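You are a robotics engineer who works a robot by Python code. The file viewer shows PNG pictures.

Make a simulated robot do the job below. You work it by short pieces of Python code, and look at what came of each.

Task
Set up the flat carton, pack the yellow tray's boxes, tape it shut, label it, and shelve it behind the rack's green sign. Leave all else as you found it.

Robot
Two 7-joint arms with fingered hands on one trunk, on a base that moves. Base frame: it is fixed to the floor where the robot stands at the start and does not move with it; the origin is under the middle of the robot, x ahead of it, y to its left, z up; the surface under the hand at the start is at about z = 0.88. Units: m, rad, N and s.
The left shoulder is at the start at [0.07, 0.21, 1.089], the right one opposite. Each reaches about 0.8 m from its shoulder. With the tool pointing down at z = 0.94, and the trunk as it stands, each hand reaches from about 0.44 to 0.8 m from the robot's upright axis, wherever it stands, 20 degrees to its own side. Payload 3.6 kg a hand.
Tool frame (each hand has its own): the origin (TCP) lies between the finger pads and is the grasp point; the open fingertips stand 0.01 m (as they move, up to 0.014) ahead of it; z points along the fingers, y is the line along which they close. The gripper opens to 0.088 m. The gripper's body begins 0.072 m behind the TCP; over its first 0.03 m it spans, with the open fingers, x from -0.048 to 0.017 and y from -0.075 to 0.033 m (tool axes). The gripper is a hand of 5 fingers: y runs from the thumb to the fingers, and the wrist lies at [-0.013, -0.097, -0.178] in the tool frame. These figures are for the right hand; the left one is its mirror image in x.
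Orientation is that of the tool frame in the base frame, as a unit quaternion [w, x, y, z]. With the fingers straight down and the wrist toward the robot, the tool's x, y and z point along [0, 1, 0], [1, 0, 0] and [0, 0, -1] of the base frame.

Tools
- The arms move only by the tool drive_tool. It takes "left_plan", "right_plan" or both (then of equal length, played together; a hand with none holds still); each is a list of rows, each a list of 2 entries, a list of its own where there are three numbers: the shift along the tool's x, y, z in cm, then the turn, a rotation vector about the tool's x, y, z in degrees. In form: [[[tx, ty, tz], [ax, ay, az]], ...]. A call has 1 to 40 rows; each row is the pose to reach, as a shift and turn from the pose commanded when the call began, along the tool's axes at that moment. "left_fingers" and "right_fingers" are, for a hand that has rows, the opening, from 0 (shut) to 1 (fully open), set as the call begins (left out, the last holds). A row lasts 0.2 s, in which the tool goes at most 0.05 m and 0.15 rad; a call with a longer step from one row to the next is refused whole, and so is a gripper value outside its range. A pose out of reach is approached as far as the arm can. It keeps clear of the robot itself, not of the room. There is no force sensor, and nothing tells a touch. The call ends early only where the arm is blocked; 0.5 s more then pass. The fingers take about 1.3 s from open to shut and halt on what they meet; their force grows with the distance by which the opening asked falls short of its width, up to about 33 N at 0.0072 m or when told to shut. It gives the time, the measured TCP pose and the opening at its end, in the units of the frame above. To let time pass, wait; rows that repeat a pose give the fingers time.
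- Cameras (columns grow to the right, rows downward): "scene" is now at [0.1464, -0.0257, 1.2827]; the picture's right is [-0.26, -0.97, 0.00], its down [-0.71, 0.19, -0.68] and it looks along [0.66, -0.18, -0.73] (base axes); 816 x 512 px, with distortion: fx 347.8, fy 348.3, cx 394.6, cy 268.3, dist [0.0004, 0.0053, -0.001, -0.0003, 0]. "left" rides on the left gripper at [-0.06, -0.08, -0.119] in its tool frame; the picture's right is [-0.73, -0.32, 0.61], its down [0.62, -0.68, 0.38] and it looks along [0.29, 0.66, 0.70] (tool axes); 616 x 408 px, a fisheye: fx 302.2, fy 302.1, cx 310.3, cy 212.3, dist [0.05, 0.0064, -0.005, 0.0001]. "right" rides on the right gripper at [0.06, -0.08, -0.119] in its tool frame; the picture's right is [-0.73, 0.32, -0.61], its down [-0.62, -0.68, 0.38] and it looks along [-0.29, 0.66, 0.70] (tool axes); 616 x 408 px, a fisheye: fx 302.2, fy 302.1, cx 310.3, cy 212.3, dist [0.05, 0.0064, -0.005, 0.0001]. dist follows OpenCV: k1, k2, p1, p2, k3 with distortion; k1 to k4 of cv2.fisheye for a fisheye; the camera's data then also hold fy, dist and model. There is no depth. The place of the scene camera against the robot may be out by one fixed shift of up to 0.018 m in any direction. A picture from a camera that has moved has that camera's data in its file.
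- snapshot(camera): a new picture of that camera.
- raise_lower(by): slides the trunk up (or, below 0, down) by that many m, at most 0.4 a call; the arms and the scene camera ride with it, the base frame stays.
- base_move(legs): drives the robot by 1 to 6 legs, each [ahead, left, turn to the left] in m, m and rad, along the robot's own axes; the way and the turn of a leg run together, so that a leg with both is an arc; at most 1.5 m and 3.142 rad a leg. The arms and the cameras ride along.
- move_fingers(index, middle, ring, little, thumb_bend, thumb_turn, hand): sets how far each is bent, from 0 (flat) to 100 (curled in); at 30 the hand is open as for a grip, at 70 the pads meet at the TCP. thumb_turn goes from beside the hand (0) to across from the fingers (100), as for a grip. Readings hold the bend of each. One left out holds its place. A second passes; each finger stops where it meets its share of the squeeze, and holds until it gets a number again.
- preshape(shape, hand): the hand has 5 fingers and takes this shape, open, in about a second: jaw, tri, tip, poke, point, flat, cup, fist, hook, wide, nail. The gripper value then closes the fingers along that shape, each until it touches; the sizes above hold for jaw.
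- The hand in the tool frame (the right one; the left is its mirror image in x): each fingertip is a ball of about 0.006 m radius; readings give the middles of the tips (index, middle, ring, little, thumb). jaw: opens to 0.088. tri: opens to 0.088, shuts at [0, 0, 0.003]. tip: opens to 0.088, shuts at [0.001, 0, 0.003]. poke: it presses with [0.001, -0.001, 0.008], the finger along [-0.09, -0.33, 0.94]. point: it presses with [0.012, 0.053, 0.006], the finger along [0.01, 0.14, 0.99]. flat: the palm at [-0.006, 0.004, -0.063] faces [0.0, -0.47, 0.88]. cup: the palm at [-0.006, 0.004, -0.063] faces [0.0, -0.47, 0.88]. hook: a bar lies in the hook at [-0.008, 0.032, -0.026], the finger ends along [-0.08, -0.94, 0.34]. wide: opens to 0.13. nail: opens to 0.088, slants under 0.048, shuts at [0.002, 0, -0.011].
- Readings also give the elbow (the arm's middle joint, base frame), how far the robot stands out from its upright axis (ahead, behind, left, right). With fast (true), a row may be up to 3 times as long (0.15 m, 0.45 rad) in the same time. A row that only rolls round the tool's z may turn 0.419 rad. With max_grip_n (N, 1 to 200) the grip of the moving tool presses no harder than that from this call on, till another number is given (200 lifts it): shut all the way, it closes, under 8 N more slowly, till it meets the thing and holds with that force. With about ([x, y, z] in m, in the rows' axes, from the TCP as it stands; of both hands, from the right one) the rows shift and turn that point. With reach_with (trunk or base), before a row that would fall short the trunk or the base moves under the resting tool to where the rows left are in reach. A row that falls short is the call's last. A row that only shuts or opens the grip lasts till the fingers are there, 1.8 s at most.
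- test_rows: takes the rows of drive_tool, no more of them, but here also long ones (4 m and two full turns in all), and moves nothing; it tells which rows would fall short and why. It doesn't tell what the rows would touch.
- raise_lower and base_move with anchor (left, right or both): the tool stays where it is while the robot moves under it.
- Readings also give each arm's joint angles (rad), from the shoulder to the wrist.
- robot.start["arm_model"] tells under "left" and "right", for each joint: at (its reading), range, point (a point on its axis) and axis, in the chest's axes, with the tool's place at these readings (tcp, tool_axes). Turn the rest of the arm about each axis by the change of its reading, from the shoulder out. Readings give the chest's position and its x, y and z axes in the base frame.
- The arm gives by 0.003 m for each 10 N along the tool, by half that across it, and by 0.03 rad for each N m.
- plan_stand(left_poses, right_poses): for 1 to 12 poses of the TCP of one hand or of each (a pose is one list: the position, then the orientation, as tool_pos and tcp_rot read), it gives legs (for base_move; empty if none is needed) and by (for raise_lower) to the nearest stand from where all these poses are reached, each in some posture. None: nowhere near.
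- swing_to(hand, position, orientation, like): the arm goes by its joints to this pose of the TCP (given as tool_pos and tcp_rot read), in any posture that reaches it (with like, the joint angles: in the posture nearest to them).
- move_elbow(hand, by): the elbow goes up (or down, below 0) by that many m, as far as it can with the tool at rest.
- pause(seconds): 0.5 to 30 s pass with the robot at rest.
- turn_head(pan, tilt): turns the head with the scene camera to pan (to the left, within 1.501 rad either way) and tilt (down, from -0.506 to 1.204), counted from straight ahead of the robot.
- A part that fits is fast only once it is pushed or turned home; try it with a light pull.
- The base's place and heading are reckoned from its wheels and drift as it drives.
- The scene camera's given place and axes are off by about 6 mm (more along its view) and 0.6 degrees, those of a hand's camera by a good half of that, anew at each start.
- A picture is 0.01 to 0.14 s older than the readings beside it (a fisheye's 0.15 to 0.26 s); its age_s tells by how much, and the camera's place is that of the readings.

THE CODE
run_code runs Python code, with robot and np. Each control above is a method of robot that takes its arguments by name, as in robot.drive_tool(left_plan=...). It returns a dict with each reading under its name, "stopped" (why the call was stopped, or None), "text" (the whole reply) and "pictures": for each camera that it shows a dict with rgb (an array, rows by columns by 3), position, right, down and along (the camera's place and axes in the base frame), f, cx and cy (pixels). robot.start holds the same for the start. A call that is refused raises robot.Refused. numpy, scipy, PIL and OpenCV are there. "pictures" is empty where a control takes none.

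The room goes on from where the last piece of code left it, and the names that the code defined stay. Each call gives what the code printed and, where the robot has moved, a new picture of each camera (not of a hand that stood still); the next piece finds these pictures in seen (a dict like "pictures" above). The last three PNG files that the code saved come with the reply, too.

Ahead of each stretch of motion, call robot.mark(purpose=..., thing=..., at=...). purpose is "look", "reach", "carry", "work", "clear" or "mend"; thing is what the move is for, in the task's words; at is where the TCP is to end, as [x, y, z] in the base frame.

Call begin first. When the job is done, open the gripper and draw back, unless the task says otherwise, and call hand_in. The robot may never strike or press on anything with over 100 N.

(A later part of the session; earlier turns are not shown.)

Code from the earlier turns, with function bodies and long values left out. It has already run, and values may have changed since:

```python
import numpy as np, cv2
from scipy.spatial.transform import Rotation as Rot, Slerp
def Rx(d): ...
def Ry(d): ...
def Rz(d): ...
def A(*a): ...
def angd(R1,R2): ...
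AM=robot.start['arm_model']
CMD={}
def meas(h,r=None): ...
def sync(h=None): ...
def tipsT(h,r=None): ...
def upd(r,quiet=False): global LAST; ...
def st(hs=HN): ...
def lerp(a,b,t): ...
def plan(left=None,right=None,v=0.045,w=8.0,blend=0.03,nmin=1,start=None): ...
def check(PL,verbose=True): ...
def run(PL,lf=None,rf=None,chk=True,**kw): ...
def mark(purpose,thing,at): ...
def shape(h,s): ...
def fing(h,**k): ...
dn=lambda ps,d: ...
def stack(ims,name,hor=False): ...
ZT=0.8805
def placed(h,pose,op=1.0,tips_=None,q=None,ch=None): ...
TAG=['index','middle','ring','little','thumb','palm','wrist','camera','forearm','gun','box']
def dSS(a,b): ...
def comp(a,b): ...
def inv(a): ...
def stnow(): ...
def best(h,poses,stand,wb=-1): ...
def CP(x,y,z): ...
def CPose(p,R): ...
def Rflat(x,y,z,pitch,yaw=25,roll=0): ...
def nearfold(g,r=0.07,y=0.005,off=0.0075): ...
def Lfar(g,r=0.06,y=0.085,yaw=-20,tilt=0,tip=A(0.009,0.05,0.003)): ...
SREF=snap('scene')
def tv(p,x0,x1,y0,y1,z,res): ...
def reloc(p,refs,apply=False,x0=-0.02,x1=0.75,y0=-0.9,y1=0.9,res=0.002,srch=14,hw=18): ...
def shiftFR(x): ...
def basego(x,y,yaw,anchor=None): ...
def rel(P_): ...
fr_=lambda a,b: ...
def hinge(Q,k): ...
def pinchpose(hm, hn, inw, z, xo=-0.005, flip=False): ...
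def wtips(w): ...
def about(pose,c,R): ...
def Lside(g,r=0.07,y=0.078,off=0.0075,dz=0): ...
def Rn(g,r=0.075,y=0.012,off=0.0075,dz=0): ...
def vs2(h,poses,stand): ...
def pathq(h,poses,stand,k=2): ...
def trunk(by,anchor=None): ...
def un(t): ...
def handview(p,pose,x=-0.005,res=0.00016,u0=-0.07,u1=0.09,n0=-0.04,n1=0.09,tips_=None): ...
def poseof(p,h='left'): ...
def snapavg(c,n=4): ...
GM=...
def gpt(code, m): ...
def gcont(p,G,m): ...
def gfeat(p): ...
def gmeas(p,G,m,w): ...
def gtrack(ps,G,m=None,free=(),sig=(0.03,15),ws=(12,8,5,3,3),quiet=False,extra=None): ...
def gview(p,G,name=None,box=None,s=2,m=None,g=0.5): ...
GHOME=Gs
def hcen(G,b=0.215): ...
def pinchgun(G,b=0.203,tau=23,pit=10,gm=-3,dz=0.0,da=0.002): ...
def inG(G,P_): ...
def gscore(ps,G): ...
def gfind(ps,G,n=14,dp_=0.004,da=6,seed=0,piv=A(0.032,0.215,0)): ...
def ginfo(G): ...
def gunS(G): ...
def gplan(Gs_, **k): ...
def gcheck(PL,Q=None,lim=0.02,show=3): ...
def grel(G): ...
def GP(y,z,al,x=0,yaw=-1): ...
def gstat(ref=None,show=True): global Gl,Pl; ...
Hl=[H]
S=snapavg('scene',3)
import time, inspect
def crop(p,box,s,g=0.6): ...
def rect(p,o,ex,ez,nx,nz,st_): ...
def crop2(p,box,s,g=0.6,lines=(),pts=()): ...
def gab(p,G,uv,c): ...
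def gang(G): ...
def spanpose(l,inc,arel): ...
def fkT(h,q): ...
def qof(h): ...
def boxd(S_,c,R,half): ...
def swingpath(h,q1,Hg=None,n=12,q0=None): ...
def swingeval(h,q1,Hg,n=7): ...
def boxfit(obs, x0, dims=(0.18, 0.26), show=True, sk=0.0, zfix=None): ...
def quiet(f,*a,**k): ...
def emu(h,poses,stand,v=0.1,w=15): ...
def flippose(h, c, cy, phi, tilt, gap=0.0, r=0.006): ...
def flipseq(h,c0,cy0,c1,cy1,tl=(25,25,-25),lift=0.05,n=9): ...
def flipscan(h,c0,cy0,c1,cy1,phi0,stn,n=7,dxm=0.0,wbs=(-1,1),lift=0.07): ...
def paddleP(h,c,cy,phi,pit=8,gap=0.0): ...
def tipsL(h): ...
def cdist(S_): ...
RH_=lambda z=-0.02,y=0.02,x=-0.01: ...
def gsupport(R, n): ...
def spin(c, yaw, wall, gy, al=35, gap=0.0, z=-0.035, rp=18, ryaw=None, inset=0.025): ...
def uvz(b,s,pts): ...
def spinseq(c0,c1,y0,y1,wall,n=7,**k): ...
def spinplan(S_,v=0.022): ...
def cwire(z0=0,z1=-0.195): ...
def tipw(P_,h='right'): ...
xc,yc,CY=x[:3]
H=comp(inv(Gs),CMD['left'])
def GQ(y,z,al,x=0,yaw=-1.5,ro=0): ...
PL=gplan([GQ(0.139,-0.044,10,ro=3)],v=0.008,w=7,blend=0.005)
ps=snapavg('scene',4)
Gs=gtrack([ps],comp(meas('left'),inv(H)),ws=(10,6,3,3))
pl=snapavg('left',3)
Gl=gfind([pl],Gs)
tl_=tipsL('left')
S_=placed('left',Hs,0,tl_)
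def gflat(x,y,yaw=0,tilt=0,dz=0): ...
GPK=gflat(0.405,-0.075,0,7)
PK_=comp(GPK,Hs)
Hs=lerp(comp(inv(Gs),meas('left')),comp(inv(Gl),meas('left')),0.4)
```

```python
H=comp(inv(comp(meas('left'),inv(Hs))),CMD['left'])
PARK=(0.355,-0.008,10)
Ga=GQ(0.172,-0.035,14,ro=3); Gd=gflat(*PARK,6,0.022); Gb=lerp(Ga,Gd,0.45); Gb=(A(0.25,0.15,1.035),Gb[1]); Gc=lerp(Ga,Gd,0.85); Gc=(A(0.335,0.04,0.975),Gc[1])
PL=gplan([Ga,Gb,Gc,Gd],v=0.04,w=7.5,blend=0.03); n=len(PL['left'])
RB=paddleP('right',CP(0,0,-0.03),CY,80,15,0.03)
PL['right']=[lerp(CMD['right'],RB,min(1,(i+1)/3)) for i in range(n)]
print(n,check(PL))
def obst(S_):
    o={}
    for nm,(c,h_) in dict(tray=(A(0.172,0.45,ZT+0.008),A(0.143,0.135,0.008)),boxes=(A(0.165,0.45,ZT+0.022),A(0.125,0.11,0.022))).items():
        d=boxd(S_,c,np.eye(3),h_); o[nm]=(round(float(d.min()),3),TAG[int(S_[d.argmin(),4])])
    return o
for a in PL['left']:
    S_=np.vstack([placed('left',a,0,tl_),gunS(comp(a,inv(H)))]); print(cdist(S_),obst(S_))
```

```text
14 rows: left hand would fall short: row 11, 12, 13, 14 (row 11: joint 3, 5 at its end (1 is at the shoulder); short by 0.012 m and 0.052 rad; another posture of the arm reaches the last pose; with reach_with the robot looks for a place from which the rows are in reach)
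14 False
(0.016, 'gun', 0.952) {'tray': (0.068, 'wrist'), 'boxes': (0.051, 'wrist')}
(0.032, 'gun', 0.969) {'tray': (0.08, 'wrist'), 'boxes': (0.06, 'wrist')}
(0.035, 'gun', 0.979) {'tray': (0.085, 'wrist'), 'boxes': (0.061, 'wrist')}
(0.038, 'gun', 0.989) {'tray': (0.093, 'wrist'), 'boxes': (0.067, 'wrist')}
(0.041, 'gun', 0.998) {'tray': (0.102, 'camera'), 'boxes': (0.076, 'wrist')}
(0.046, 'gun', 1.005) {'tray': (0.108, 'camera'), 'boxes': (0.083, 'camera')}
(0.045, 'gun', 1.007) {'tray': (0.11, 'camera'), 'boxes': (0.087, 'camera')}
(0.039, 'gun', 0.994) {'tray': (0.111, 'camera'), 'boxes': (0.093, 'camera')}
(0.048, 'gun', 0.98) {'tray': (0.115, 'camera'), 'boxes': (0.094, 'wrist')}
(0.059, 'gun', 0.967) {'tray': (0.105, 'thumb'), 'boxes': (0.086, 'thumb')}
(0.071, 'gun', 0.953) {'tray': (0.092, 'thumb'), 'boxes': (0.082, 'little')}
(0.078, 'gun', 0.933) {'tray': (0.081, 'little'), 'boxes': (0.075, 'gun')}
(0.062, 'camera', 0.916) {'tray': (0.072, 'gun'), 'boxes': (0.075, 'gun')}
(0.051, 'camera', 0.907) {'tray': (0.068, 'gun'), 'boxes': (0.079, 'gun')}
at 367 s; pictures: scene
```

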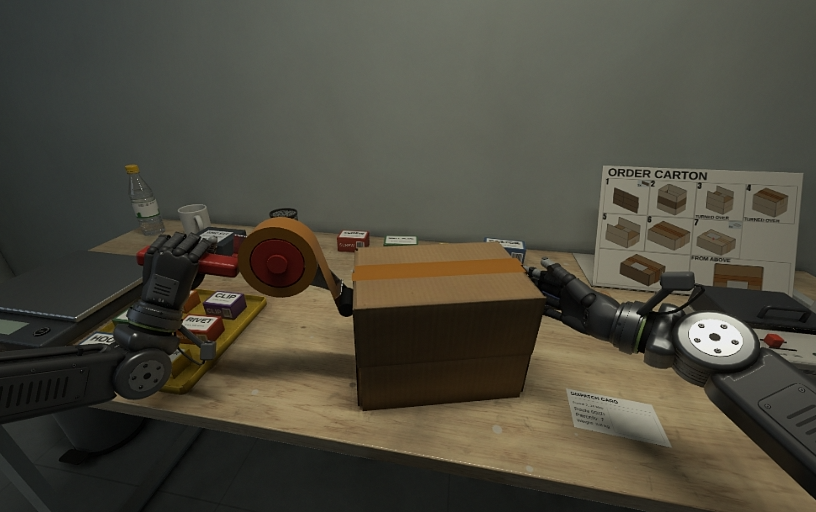

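```python
def midv(dx,dz_,dy=0):
    Gb=lerp(Ga,Gd,0.45); Gc=lerp(Ga,Gd,0.85); R1=Rz(dz_)@Rx(dx)@Ry(dy); R2=Rz(dz_*0.4)@Rx(dx*0.4)@Ry(dy*0.4)
    return [Ga,(A(0.25,0.15,1.03),R1@Gb[1]),(A(0.335,0.04,0.965),R2@Gc[1]),Gd]
for a in [(15,0),(25,0),(0,-15),(15,-15),(0,15),(15,15),(-10,0),(35,0)]:
    PL=gplan(midv(*a),v=0.04,w=7.5,blend=0.03); ok,tx=quiet(check,PL); print(a,len(PL['left']),tx[:120].strip())
```

```text
(15, 0) 15 15 rows: left hand would fall short: row 11, 12, 13, 14, 15 (row 11: joint 3, 5 at its end (1 is at the shoulder); short
(25, 0) 16 16 rows: left hand would fall short: row 11, 12, 13, 14, 15, 16 (row 11: joint 3, 5 at its end (1 is at the shoulder); s
(0, -15) 15 15 rows: every row is in reach
(15, -15) 15 15 rows: every row is in reach
(0, 15) 15 15 rows: left hand would fall short: row 10, 11, 12, 13, 14, 15 (row 10: joint 3, 5 at its end (1 is at the shoulder); s
(15, 15) 15 15 rows: left hand would fall short: row 11, 12, 15 (row 11: joint 2, 5 at its end (1 is at the shoulder); short by 0.01
(-10, 0) 14 14 rows: left hand would fall short: row 12, 13, 14 (row 12: joint 3, 5 at its end (1 is at the shoulder); short by 0.01
(35, 0) 17 17 rows: left hand would fall short: row 10, 11, 12, 13, 14, 15, 16, 17 (row 10: joint 3, 5 at its end (1 is at the shou
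at 367 s; pictures: scene
```

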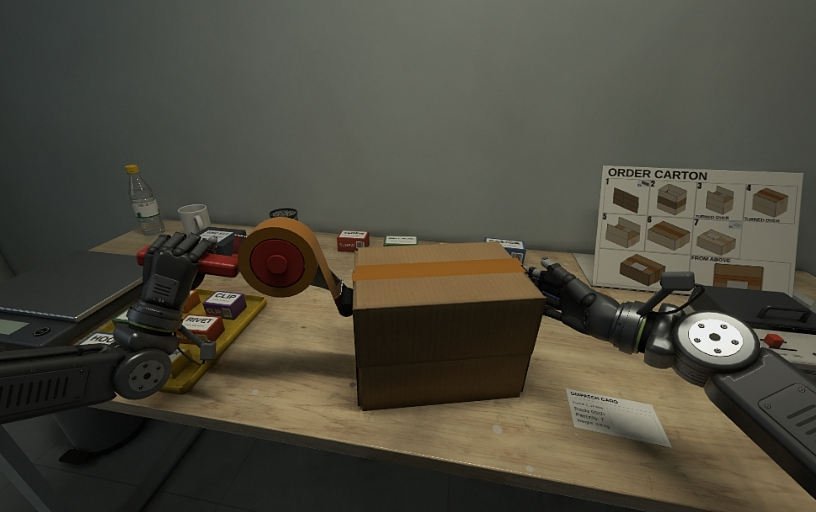

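```python
PL=gplan(midv(4,-17),v=0.04,w=7.5,blend=0.03); n=len(PL['left'])
PL['right']=[lerp(CMD['right'],RB,min(1,(i+1)/3)) for i in range(n)]
ok=check(PL); worst=[(cdist(S_),obst(S_)) for S_ in[np.vstack([placed('left',a,0,tl_),gunS(comp(a,inv(H)))]) for a in PL['left']]]
print(min(w[0] for w in worst),min(w[1]['boxes'] for w in worst))
if ok and min(w[0] for w in worst)[0]>0.012:
    mark('carry','tape gun',PL['left'][-1][0]); run(PL); st()
    ps=snapavg('scene',4); pl=snapavg('left',3); Gm=comp(meas('left'),inv(Hs))
    Gl=gfind([pl],Gm); Gs=gtrack([ps],Gl,ws=(8,5,3,3),sig=(0.01,3))
    for G_ in(Gm,Gl,Gs): print(G_[0].round(4),np.round(Rot.from_matrix(G_[1]).as_euler('xyz',degrees=True),1))
    stack([gview(pl,Gl,None,(0,0,616,408),2)],'l.png')
```

```text
15 rows: every row is in reach
(0.016, 'gun', 0.952) (0.051, 'wrist')
left p [0.3628 0.2266 0.9081] err mm [-0.9  0.4 -1.4] deg [ 0.   0.4 -0.1] w 0.0192 bend [91.0, 92.0, 91.0, 88.0, 81.0, 87.0] 
   q [1.836, 0.813, -2.532, 0.935, 1.176, -0.187, 1.009] elbow [-0.068  0.24   1.157]
right p [ 0.1426 -0.2124  1.0683] err mm [-0.1  2.2 -1.1] deg [ 1.1 -1.   0. ] w 0.0002 bend [0.0, 0.0, 0.0, 0.0, 70.0, 0.0] 
   q [1.162, 0.471, -1.021, 1.33, 2.189, -0.66, 0.648] elbow [-0.215 -0.498  1.024]
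chest [-0.4511 -0.093   1.12  ] t 371.2
gun n [81] med 0.6 p [ 0.3474 -0.0098  0.9291] rot [ 7.   3.2 10.2] {}
gun n [94] med 0.65 p [ 0.3428 -0.01    0.9519] rot [0.2 4.4 5.9] {}
[ 0.3579 -0.0111  0.9315] [ 6.2  0.  10.7]
[ 0.3474 -0.0098  0.9291] [ 7.3  2.5 10.4]
[ 0.3428 -0.01    0.9519] [0.5 4.4 5.9]
at 371 s; pictures: scene, right, left, l.png
```

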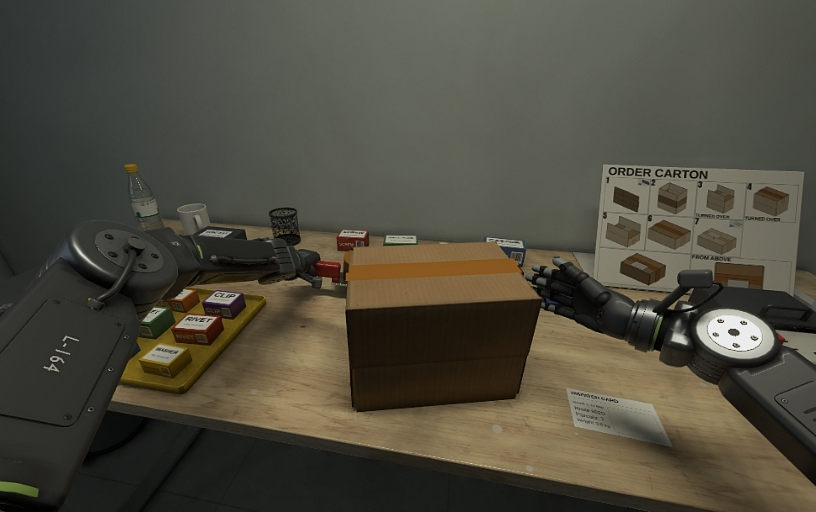

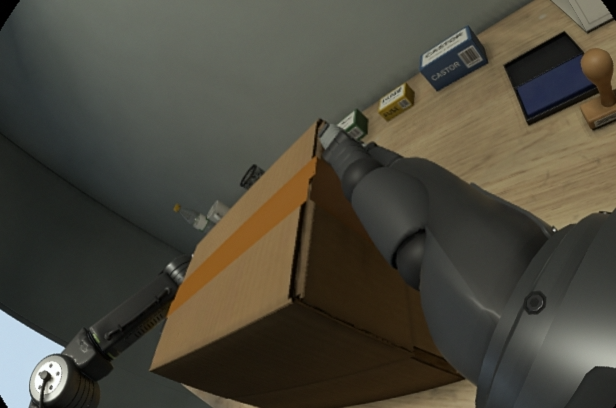

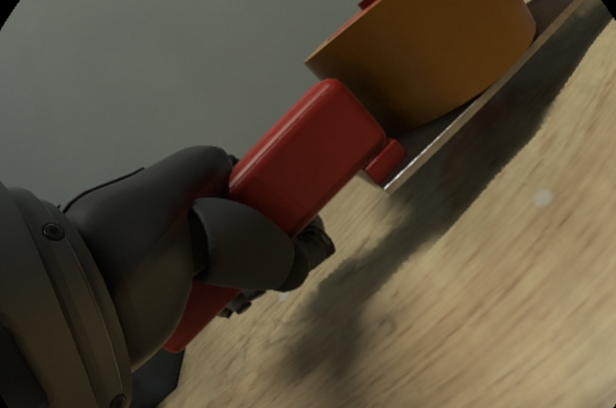

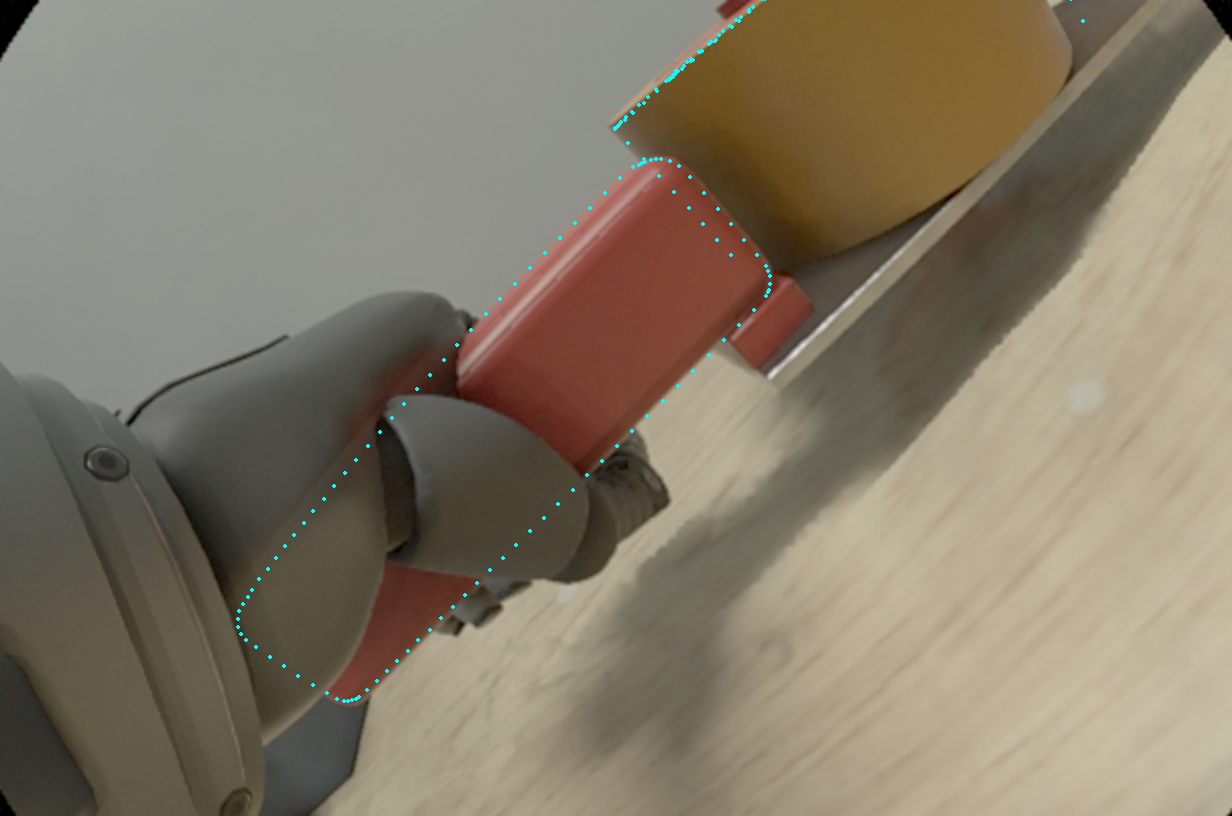

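```python
Gnow=lerp(Gm,Gl,0.6); Hc_=comp(inv(Gnow),CMD['left']); ginfo(Gnow)
plate=np.array([[0.0115*np.cos(t),0.0115*np.sin(t),-0.03] for t in np.linspace(0,6.28,12)]+[[0.0587+0.053*np.cos(t),0.1047+0.053*np.sin(t),-0.026] for t in np.linspace(0,6.28,24)]+[[0.03,0.175,-0.03],[0.085,0.175,-0.03]])
for ro,ti in((6,8),(8,8),(9,9),(9,7)):
    R=Rz(10)@Rx(ti)@Ry(ro); z=(plate@R.T)[:,2]; G_=(A(0.352,-0.008,ZT-z.min()),R); P_=comp(G_,Hc_)
    print(ro,ti,'low pt',plate[z.argmin()].round(3),'tcp',(P_[0]-A(0,0,ZT)).round(4),'pit',np.degrees(np.arcsin(P_[1][0,2])).round(1),'com up',((R@A(0.05,0.125,0))[2]-z.min()-0.03).round(4))
```

```text
hand in gun: p [ 0.0548  0.2268 -0.0478] yaw,tau,pit [-11.2  -0.2  24.2]
[[ 0.0001  0.2307 -0.021 ]
 [-0.0024  0.2428 -0.0206]
 [-0.0025  0.2517 -0.0193]
 [ 0.0011  0.2616 -0.0192]
 [ 0.0266  0.2125 -0.0319]]
handle centre in tool [[-0.0306, 0.0038, -0.0508], [-0.0012, -0.0016, -0.0531], [0.0282, -0.0069, -0.0554]]
6 8 low pt [ 0.005 -0.01  -0.03 ] tcp [0.3615 0.2287 0.0116] pit 17.3 com up 0.0137
8 8 low pt [ 0.01  -0.006 -0.03 ] tcp [0.3597 0.2286 0.01  ] pit 15.4 com up 0.0121
9 9 low pt [ 0.01  -0.006 -0.03 ] tcp [0.3587 0.2289 0.0134] pit 14.2 com up 0.0136
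9 7 low pt [ 0.104  0.077 -0.026] tcp [0.3588 0.2281 0.0058] pit 14.6 com up 0.0097
at 371 s; pictures: none, as the robot has not moved
```

```python
R=Rz(10)@Rx(9)@Ry(9); z=(plate@R.T)[:,2]; G_=(A(0.352,-0.008,ZT-z.min()+0.001),R); P_=comp(G_,Hc_)
PL=plan(left=[P_],v=0.007,w=3); print(len(PL['left']),check(PL))
mark('carry','tape gun',P_[0]); run(PL); st()
mark('clear','tape gun',P_[0])
fing('left',index=48,middle=48,ring=48,little=48,thumb_bend=48,thumb_turn=90); st()
pl=snapavg('left',3); Gl=gfind([pl],gflat(0.352,-0.008,10)); print(Gl[0].round(4),np.round(Rot.from_matrix(Gl[1]).as_euler('xyz',degrees=True),1))
stack([gview(pl,Gl,None,(0,0,616,408),2)],'l.png'); print(np.round(tipsT('left'),3))
```

```text
3 rows: every row is in reach
3 True
left p [0.3583 0.2303 0.8948] err mm [-0.4  1.4 -0.1] deg [ 0.1 -0.1 -0.1] w 0.0192 bend [91.0, 92.0, 91.0, 88.0, 81.0, 87.0] 
   q [1.775, 0.787, -2.452, 0.827, 1.726, -0.307, 0.421] elbow [-0.06   0.23   1.142]
right p [ 0.1426 -0.2124  1.0683] err mm [-0.1  2.2 -1.1] deg [ 1.1 -1.   0. ] w 0.0002 bend [0.0, 0.0, 0.0, 0.0, 70.0, 0.0] 
   q [1.162, 0.471, -1.021, 1.33, 2.187, -0.66, 0.648] elbow [-0.216 -0.496  1.019]
chest [-0.4511 -0.093   1.1201] t 372.3
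left p [0.3571 0.2293 0.896 ] err mm [-1.6  0.4  1.1] deg [-0.1  0.2 -0.2] w 0.0333 bend [62.0, 53.0, 54.0, 62.0, 50.0, 87.0] 
   q [1.773, 0.789, -2.442, 0.826, 1.735, -0.318, 0.405] elbow [-0.061  0.232  1.145]
right p [ 0.1412 -0.2122  1.0679] err mm [-1.5  2.4 -1.5] deg [ 1.1 -1.   0. ] w 0.0002 bend [0.0, 1.0, 0.0, 0.0, 70.0, 0.0] 
   q [1.162, 0.468, -1.021, 1.326, 2.189, -0.661, 0.644] elbow [-0.214 -0.494  1.019]
chest [-0.4531 -0.0921  1.1199] t 373.7
gun n [137] med 0.31 p [ 0.3432 -0.0035  0.911 ] rot [-0.3 -0.3  8.6] {}
[ 0.3432 -0.0035  0.911 ] [-0.3 -0.3  8.6]
[[0.376 0.221 0.901]
 [0.382 0.236 0.9  ]
 [0.382 0.251 0.907]
 [0.372 0.261 0.916]
 [0.331 0.211 0.887]]
at 374 s; pictures: scene, left, l.png
```

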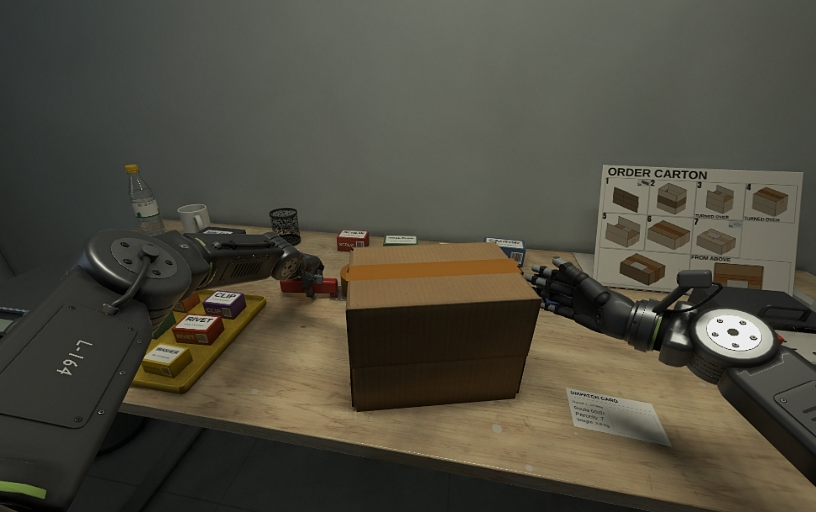

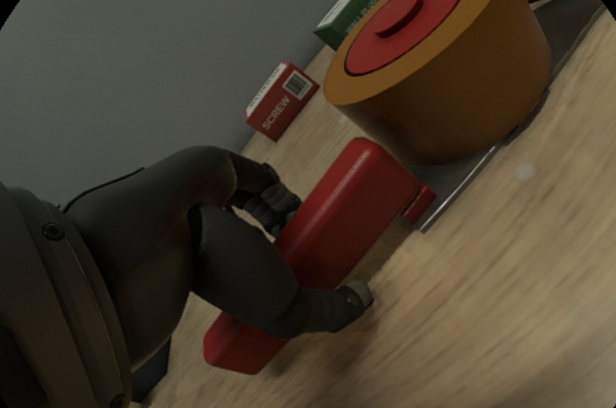

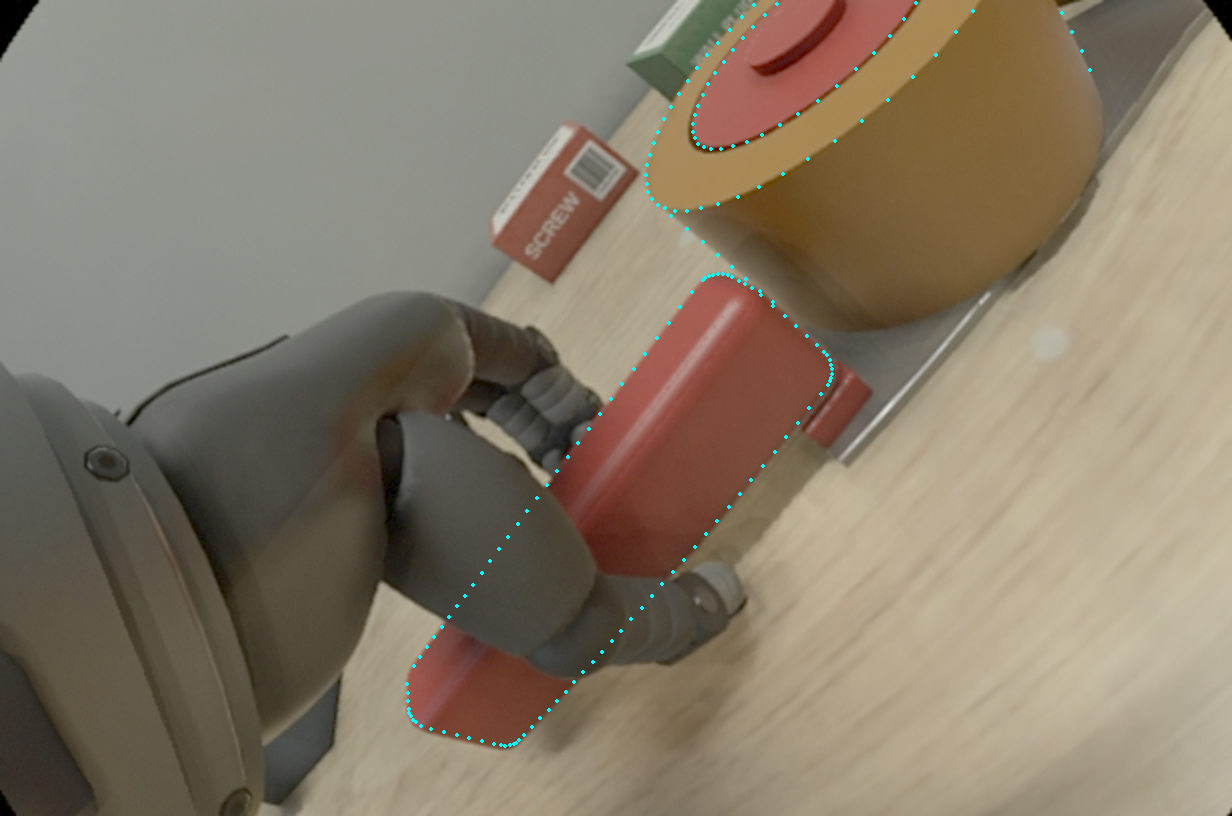

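```python
GPARK=Gl; sync()
P0_=CMD['left']
PL=plan(left=[dn(P0_,A(-0.009,0,0.004)),dn(P0_,A(-0.013,0,0.045)),dn(P0_,A(-0.05,0.0,0.09))],v=0.02,blend=0.008); print(len(PL['left']),check(PL))
mark('clear','tape gun',PL['left'][-1][0]); run(PL)
pl=snapavg('left',2); Gl=gfind([pl],GPARK); print((Gl[0]-GPARK[0]).round(4),angd(Gl[1],GPARK[1]))
mark('reach','carton',meas('left')[0]+A(0,0,0.25))
shape('left','flat')
trunk(1.38-stnow()[3]); st(); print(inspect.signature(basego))
```

```text
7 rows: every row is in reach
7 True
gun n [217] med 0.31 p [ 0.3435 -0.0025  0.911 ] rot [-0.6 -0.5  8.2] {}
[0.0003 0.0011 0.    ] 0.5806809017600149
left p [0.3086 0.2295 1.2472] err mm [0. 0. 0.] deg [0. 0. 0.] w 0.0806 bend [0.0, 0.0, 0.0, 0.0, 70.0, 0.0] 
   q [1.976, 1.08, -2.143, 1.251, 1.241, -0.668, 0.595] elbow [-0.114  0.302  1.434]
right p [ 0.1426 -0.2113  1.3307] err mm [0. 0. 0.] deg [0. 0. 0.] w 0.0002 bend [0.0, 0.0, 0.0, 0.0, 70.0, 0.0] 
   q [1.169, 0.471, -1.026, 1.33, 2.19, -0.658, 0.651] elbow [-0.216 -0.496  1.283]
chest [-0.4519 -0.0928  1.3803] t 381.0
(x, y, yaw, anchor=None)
at 381 s; pictures: scene, right, left
```

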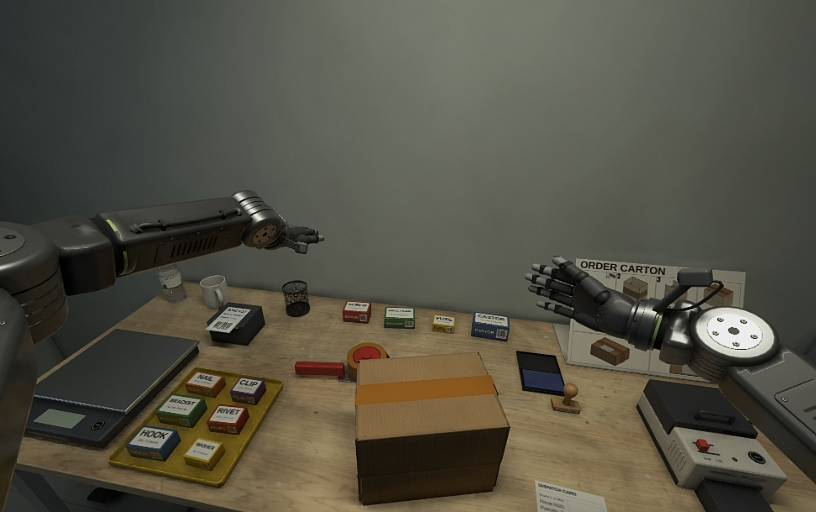

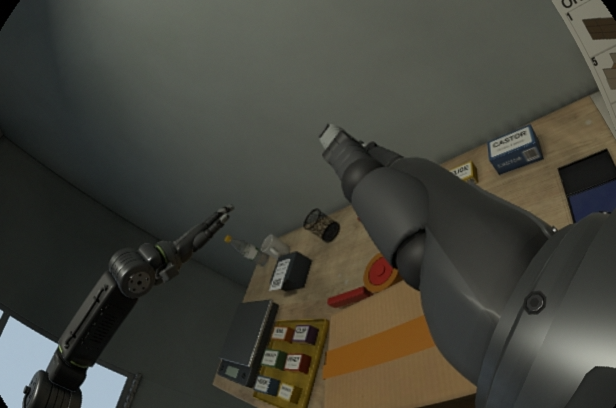

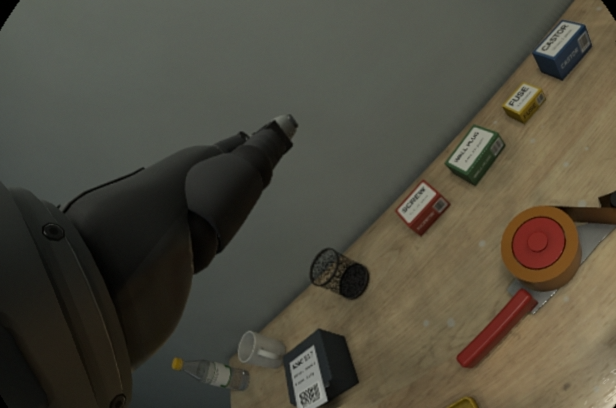

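```python
TR1=snapavg('scene',6); TR1r=snapavg('right',3)
mark('reach','carton',A(0.18,0.1,1.25))
basego(-0.34,-0.18,12)
r=robot.turn_head(pan=0.15,tilt=0.8); upd(r); st(); print(stnow())
ps=snapavg('scene',6)
try: print(reloc(ps,[SREF,S],apply=False))
except Exception as e: print(e)
stack([crop2(ps,(0,0,816,512),2,0.6,cwire()+[[gpt(np.array([[1,np.cos(t),np.sin(t),1,0,0,0] for t in np.linspace(0,6.3,30)]),GM)@GPARK[1].T+GPARK[0]][0]])],'s.png')
```

```text
stand [-0.338 -0.178 11.924  1.381]
left p [0.1919 0.4524 1.2472] err mm [-1.8  0.1  1. ] deg [ 0.1 -0.   0.3] w 0.0806 bend [0.0, 0.0, 0.0, 0.0, 70.0, 0.0] 
   q [1.977, 1.08, -2.143, 1.251, 1.241, -0.668, 0.595] elbow [-0.218  0.324  1.435]
right p [ 0.2435 -0.0156  1.332 ] err mm [-2.   0.9  0.2] deg [ 0.1 -0.1 -0. ] w 0.0002 bend [0.0, 1.0, 0.0, 0.0, 70.0, 0.0] 
   q [1.169, 0.471, -1.026, 1.33, 2.19, -0.658, 0.653] elbow [ 0.054 -0.432  1.284]
chest [-0.3393 -0.1795  1.3807] t 384.5
(np.float64(-0.3392986719108241), np.float64(-0.17952716715388542), np.float64(11.928387547390034), np.float64(1.3807))
reloc n 730 inl 366 d mm [-0.4  3.1] deg -0.13 rms 1.17 span [ 0.01 -0.62] [0.69 0.84]
[-0.0004  0.0031 -0.1344]
at 384 s; pictures: scene, right, left, s.png
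```

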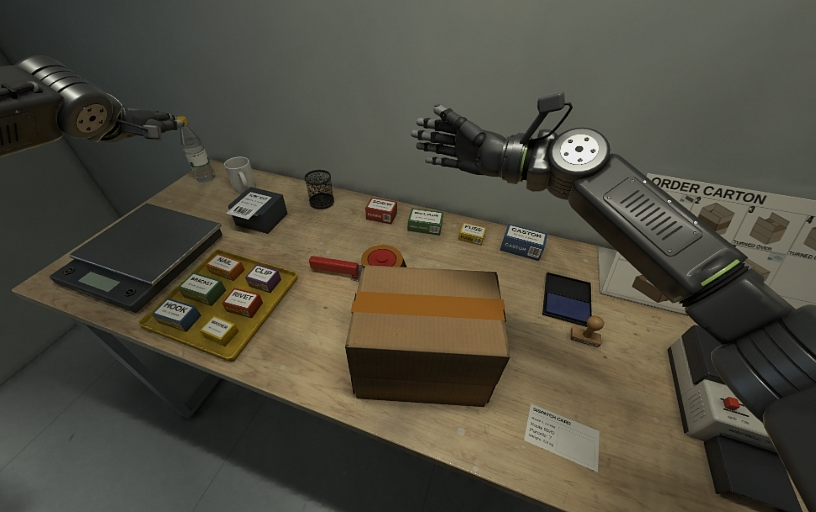

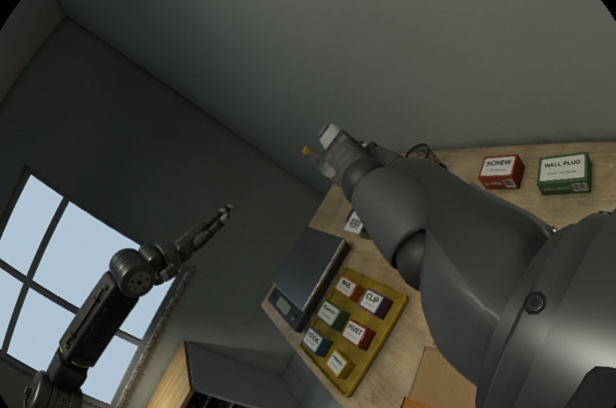

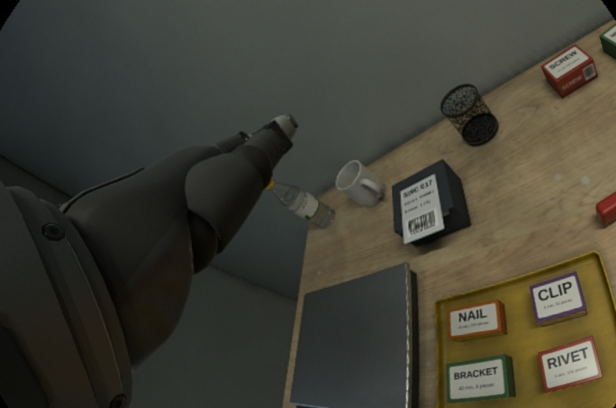

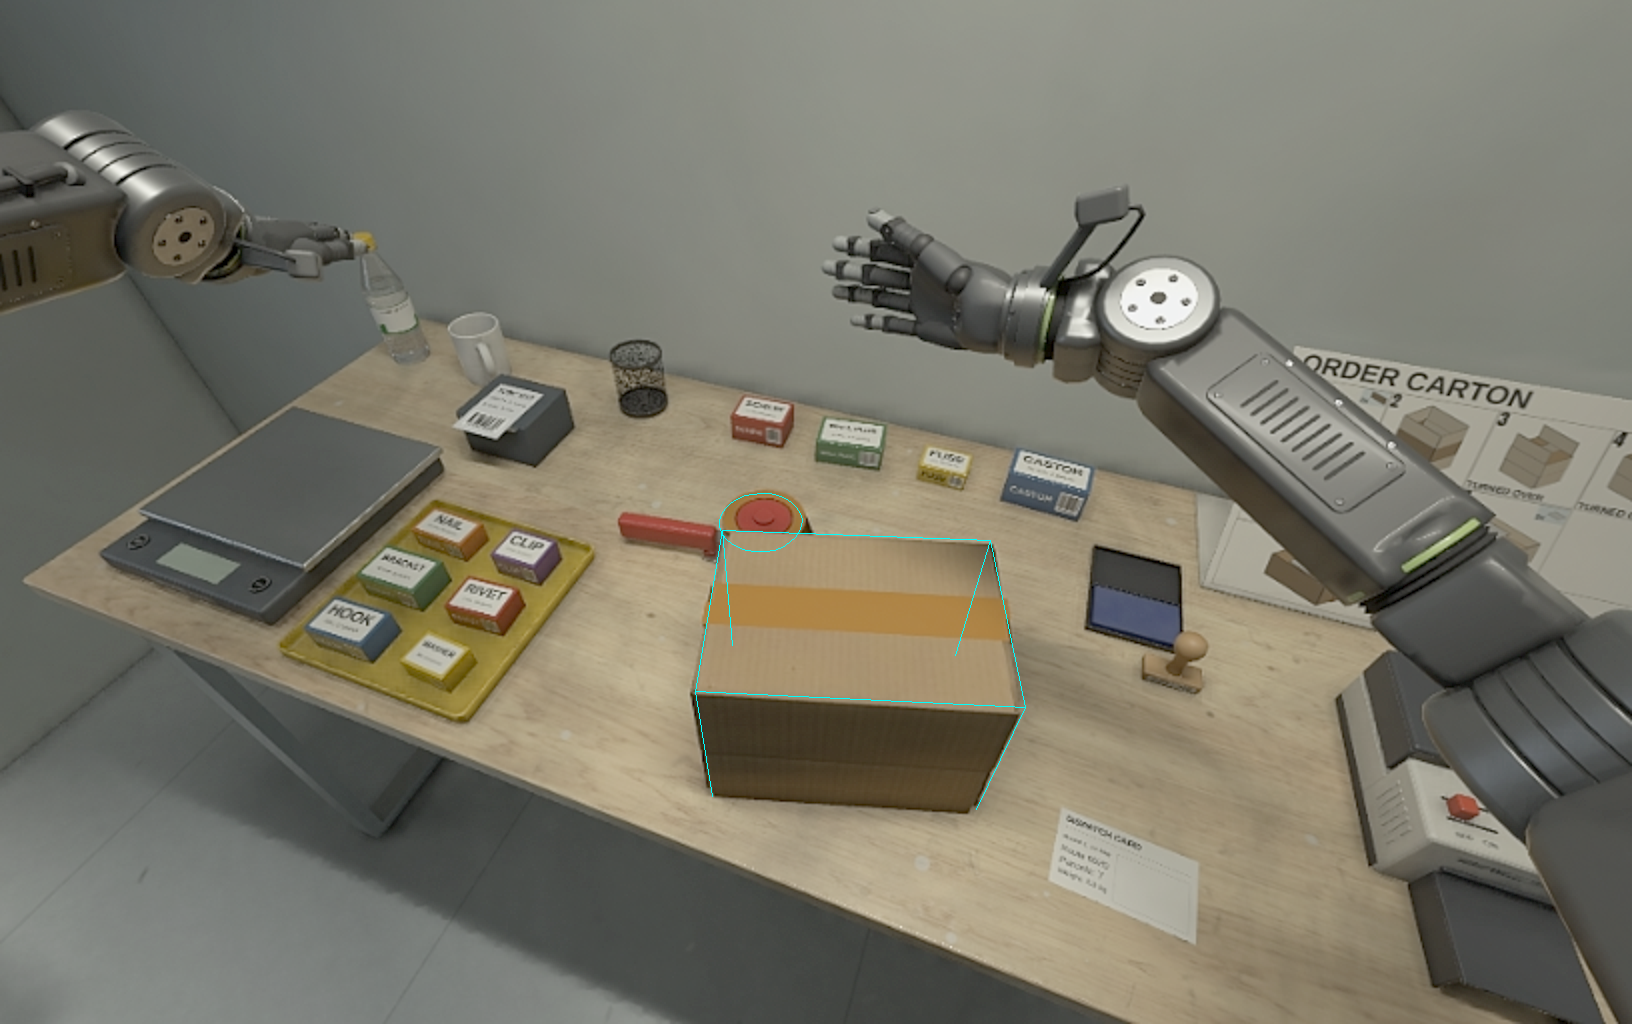

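```python
TR2=ps; TR2l=snapavg('left',4); TR2r=snapavg('right',3)
U=uvz((0,0),2,[(720,531),(991,541),(1018,712),(692,696),(712,795),(972,811)])
obs=[(ps,s_,u) for s_,u in zip([(1,1,1.075),(1,-1,1.075),(-1,-1,1.075),(-1,1,1.075),(-1,1,ZT),(-1,-1,ZT)],U)]
x=boxfit(obs,(0.18,-0.07,18),dims=(0.183,0.263),sk=-1); xc,yc,CY=x[:3]
def pair(c,cy,phi,gap,pit=6): return paddleP('left',c,cy,phi,pit,gap),paddleP('right',c,cy,phi,pit,gap)
def quarter(c0,c1,y0,y1,h0,h1,gap=0.0,n=13,m=0.014):
    out=[pair(A(*c0,ZT+h0+0.008),y0,-5,gap)]
    for t in np.linspace(0,1,n)[1:]:
        th=np.radians(90*t); c=np.array(c0)+(np.array(c1)-c0)*t
        out.append(pair(A(*c,ZT+h0*np.cos(th)+h1*np.sin(th)+(0.008+(m-0.008)*np.sin(np.pi*t) if t<1 else 0.007)),y0+(y1-y0)*t,-5+90*t,gap))
    out.append(pair(A(*c1,ZT+h1+0.0005),y1,85,gap)); return out
c0=A(xc,yc); c1=A(0.15,-0.065); c2=A(0.16,-0.055)
Q1=quarter(c0,c1,CY,11,0.135,0.0915); Q2=quarter(c1,c2,11,4,0.0915,0.06)
pre=pair(A(*c0,ZT+0.135),CY,-5,0.025); hi=pair(A(c0[0]-0.01,c0[1],ZT+0.25),CY,15,0.06,12)
for k,h in enumerate(('left','right')):
    Ps=[hi[k],pre[k]]+[q[k] for q in Q1[::3]]+[Q2[0][k]]+[q[k] for q in Q2[3::3]]
    print(h,best(h,Ps,stnow(),-1)[1].round(2))
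    check(plan(**{h:Ps},v=0.1,w=16,blend=0.0))
```

```text
[ 0.1788 -0.0685 17.415  -0.7192] res [ 0.6  0.2 -0.6  0.9  1.5 -1.1 -0.7 -1.3 -1.4  1.1  0.4  0.3  0.1]
left [0.52 0.55 0.55 0.46 0.32 0.38 0.81 0.54 0.67 0.5  0.61 0.77]
27 rows: every row is in reach
right [0.53 0.42 0.44 0.69 0.38 0.39 0.74 0.59 0.46 0.39 0.48 0.68]
25 rows: every row is in reach
at 384 s; pictures: scene
```

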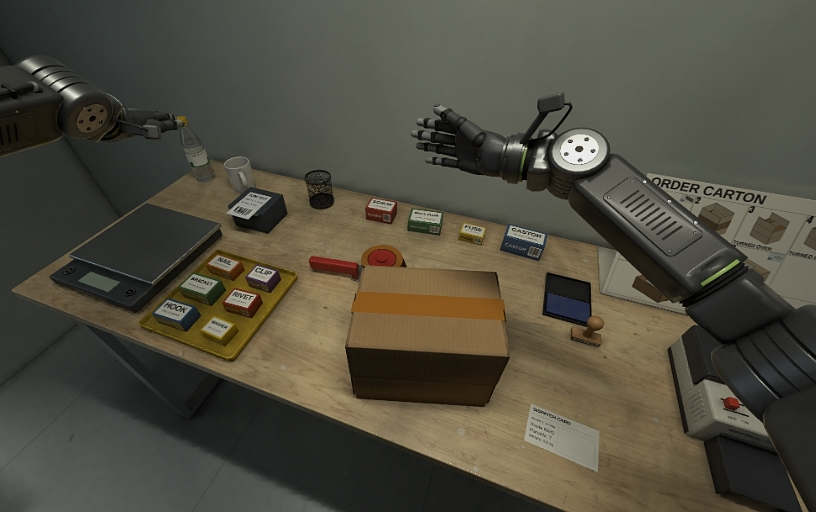

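```python
sync(); tr=tipsL('right'); tl_=tipsL('left')
PL=plan(left=[hi[0],pre[0]],right=[hi[1],pre[1]],blend=0.04); ok=check(PL); print(len(PL['left']))
dl=min(cdist(placed('left',a,1,tl_)) for a in PL['left']); dr_=min(cdist(placed('right',a,1,tr)) for a in PL['right']); print(dl,dr_,min(dSS(placed('left',a,1,tl_),placed('right',b,1,tr)) for a,b in zip(PL['left'],PL['right'])))
if ok and min(dl[0],dr_[0])>0.008:
    mark('reach','carton',pre[1][0]); run(PL); st()
    ps=snapavg('scene',3); pl=snapavg('left',3); pr=snapavg('right',3)
    stack([crop2(pl,(0,0,616,408),1,0.6,cwire()),crop2(pr,(0,0,616,408),1,0.6,cwire())],'l.png',True)
```

```text
18 rows: every row is in reach
18
(0.02, 'middle', 1.009) (0.016, 'middle', 1.01) (0.298, 'middle', 'middle')
left p [0.1629 0.0403 1.0901] err mm [ 1.4  0.5 -0.7] deg [ 0.  -0.1  0.2] w 0.0806 bend [0.0, 0.0, 0.0, 0.0, 70.0, 0.0] 
   q [1.578, 0.75, -2.016, 1.515, 2.162, -0.834, 2.128] elbow [-0.12   0.275  1.371]
right p [ 0.2256 -0.1669  1.0891] err mm [-0.8  0.4 -1.7] deg [ 0.1  0.1 -0.2] w 0.0002 bend [0.0, 0.0, 0.0, 0.0, 70.0, 0.0] 
   q [1.368, 0.654, -1.677, 1.264, 2.046, -1.138, 1.934] elbow [ 0.053 -0.483  1.327]
chest [-0.3401 -0.1807  1.3833] t 389.5
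at 390 s; pictures: scene, right, left, l.png
```

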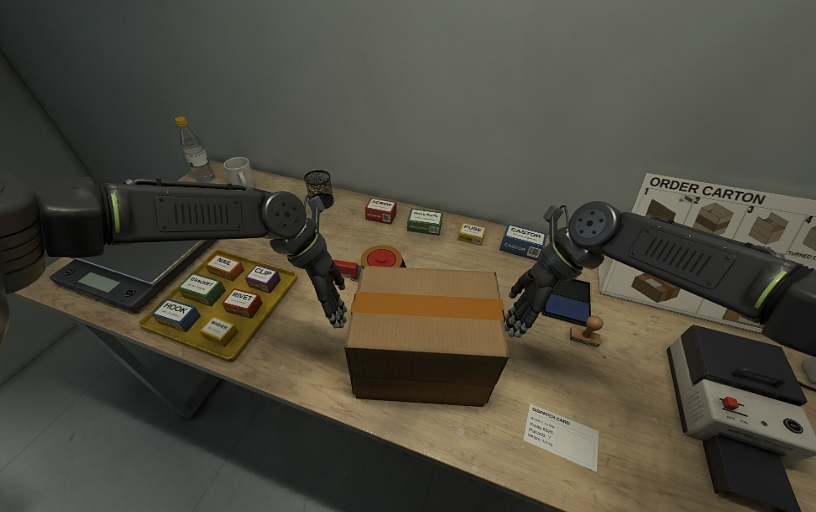

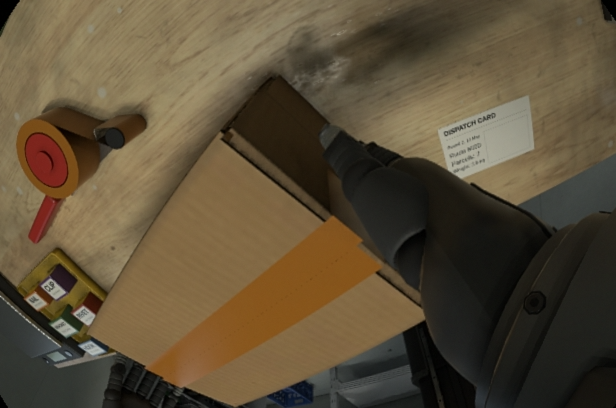

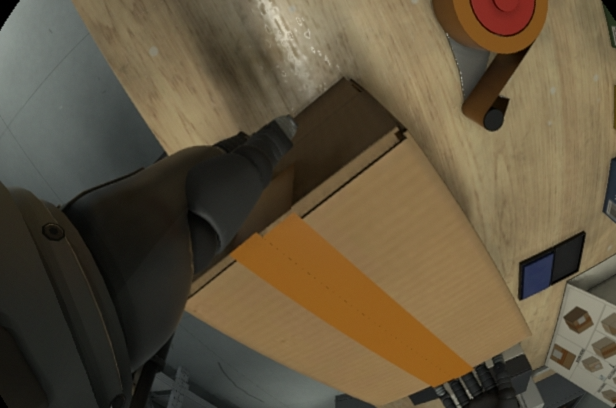

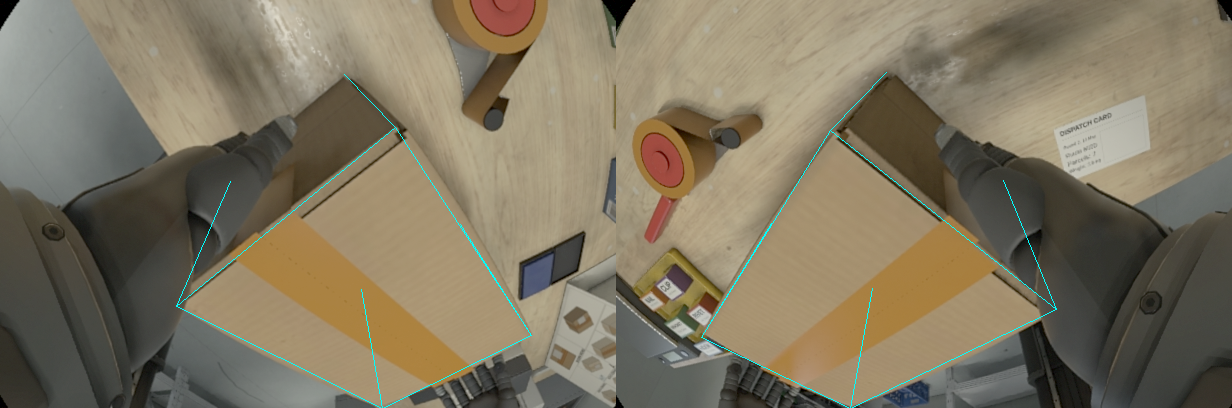

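```python
cl_=pair(A(*c0,ZT+0.135),CY,-5,0.0005)
PL=plan(left=[cl_[0]],right=[cl_[1]],v=0.01); mark('reach','carton',cl_[1][0]); run(PL); st()
def pairplan(seq,v=0.03,w=7.5):
    out={'left':[],'right':[]}; a0,b0=CMD['left'],CMD['right']
    for a,b in seq:
        k=int(np.ceil(max(np.linalg.norm(a[0]-a0[0])/v,np.linalg.norm(b[0]-b0[0])/v,angd(a[1],a0[1])/w,angd(b[1],b0[1])/w,1e-6)-1e-3))
        k=max(k,1); out['left']+=[lerp(a0,a,(i+1)/k) for i in range(k)]; out['right']+=[lerp(b0,b,(i+1)/k) for i in range(k)]; a0,b0=a,b
    return out
```

```text
left p [0.1672 0.0187 1.0907] err mm [-1.6  2.3 -0.1] deg [ 0.8  0.2 -0. ] w 0.0 bend [0.0, 0.0, 0.0, 0.0, 70.0, 0.0] 
   q [1.583, 0.695, -2.018, 1.51, 2.14, -0.824, 2.189] elbow [-0.11   0.263  1.372]
right p [ 0.2194 -0.1454  1.0903] err mm [ 0.3 -1.5 -0.5] deg [-0.5 -0.1 -0.2] w 0.0002 bend [0.0, 0.0, 0.0, 0.0, 70.0, 0.0] 
   q [1.375, 0.613, -1.682, 1.276, 2.019, -1.121, 1.993] elbow [ 0.055 -0.465  1.327]
chest [-0.3402 -0.1808  1.3833] t 390.7
at 391 s; pictures: scene, right, left
```

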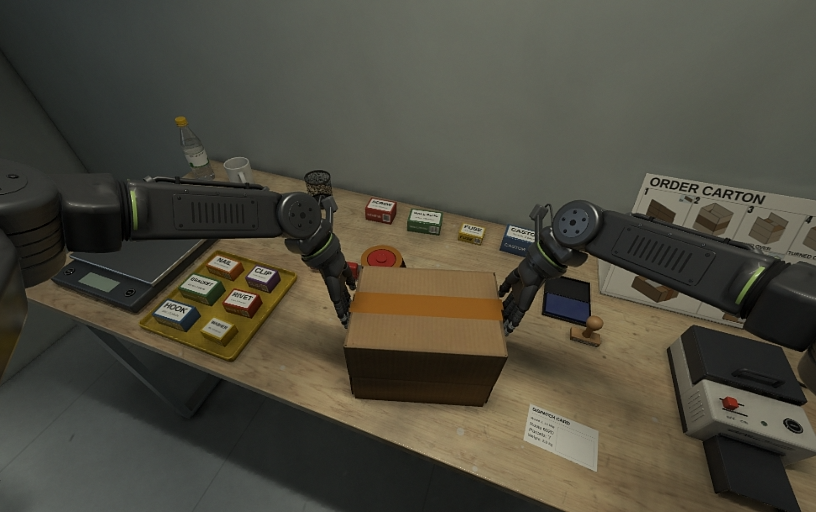

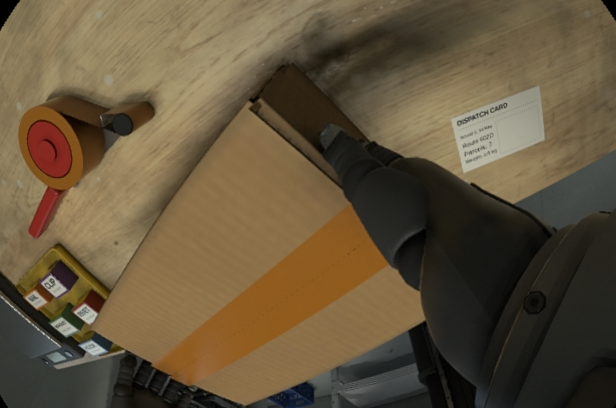

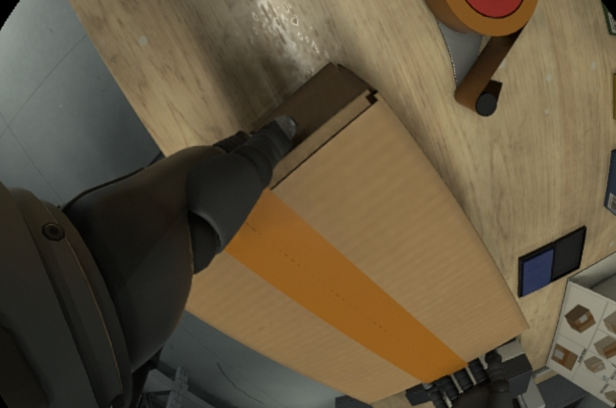

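```python
GAP=-0.0055
Q1=quarter(c0,c1,CY,11,0.135,0.0915,gap=GAP)
PL=pairplan([pair(A(*c0,ZT+0.135),CY,-5,GAP)]*2+Q1,w=8); print(len(PL['left']),check(PL))
mark('carry','carton',PL['right'][-1][0]); run(PL); st()
```

```text
16 rows: every row is in reach
16 True
left p [0.058  0.006  0.9874] err mm [-3.2  8.8 -0.9] deg [0.7 0.2 2.5] w 0.0 bend [1.0, 1.0, 2.0, 4.0, 70.0, 0.0] 
   q [-0.323, 0.26, -0.202, 1.695, -0.883, 0.321, 2.625] elbow [-0.4    0.098  1.091]
right p [ 0.0939 -0.1628  0.9897] err mm [ 2.9 -6.8  1.4] deg [-0.2 -0.2 -2.7] w 0.0808 bend [1.0, 1.0, 1.0, 0.0, 71.0, 0.0] 
   q [-0.342, 0.148, -0.199, 1.707, -0.977, 0.3, 2.621] elbow [-0.296 -0.429  1.084]
chest [-0.342  -0.1815  1.3812] t 394.6
at 395 s; pictures: scene, right, left
```

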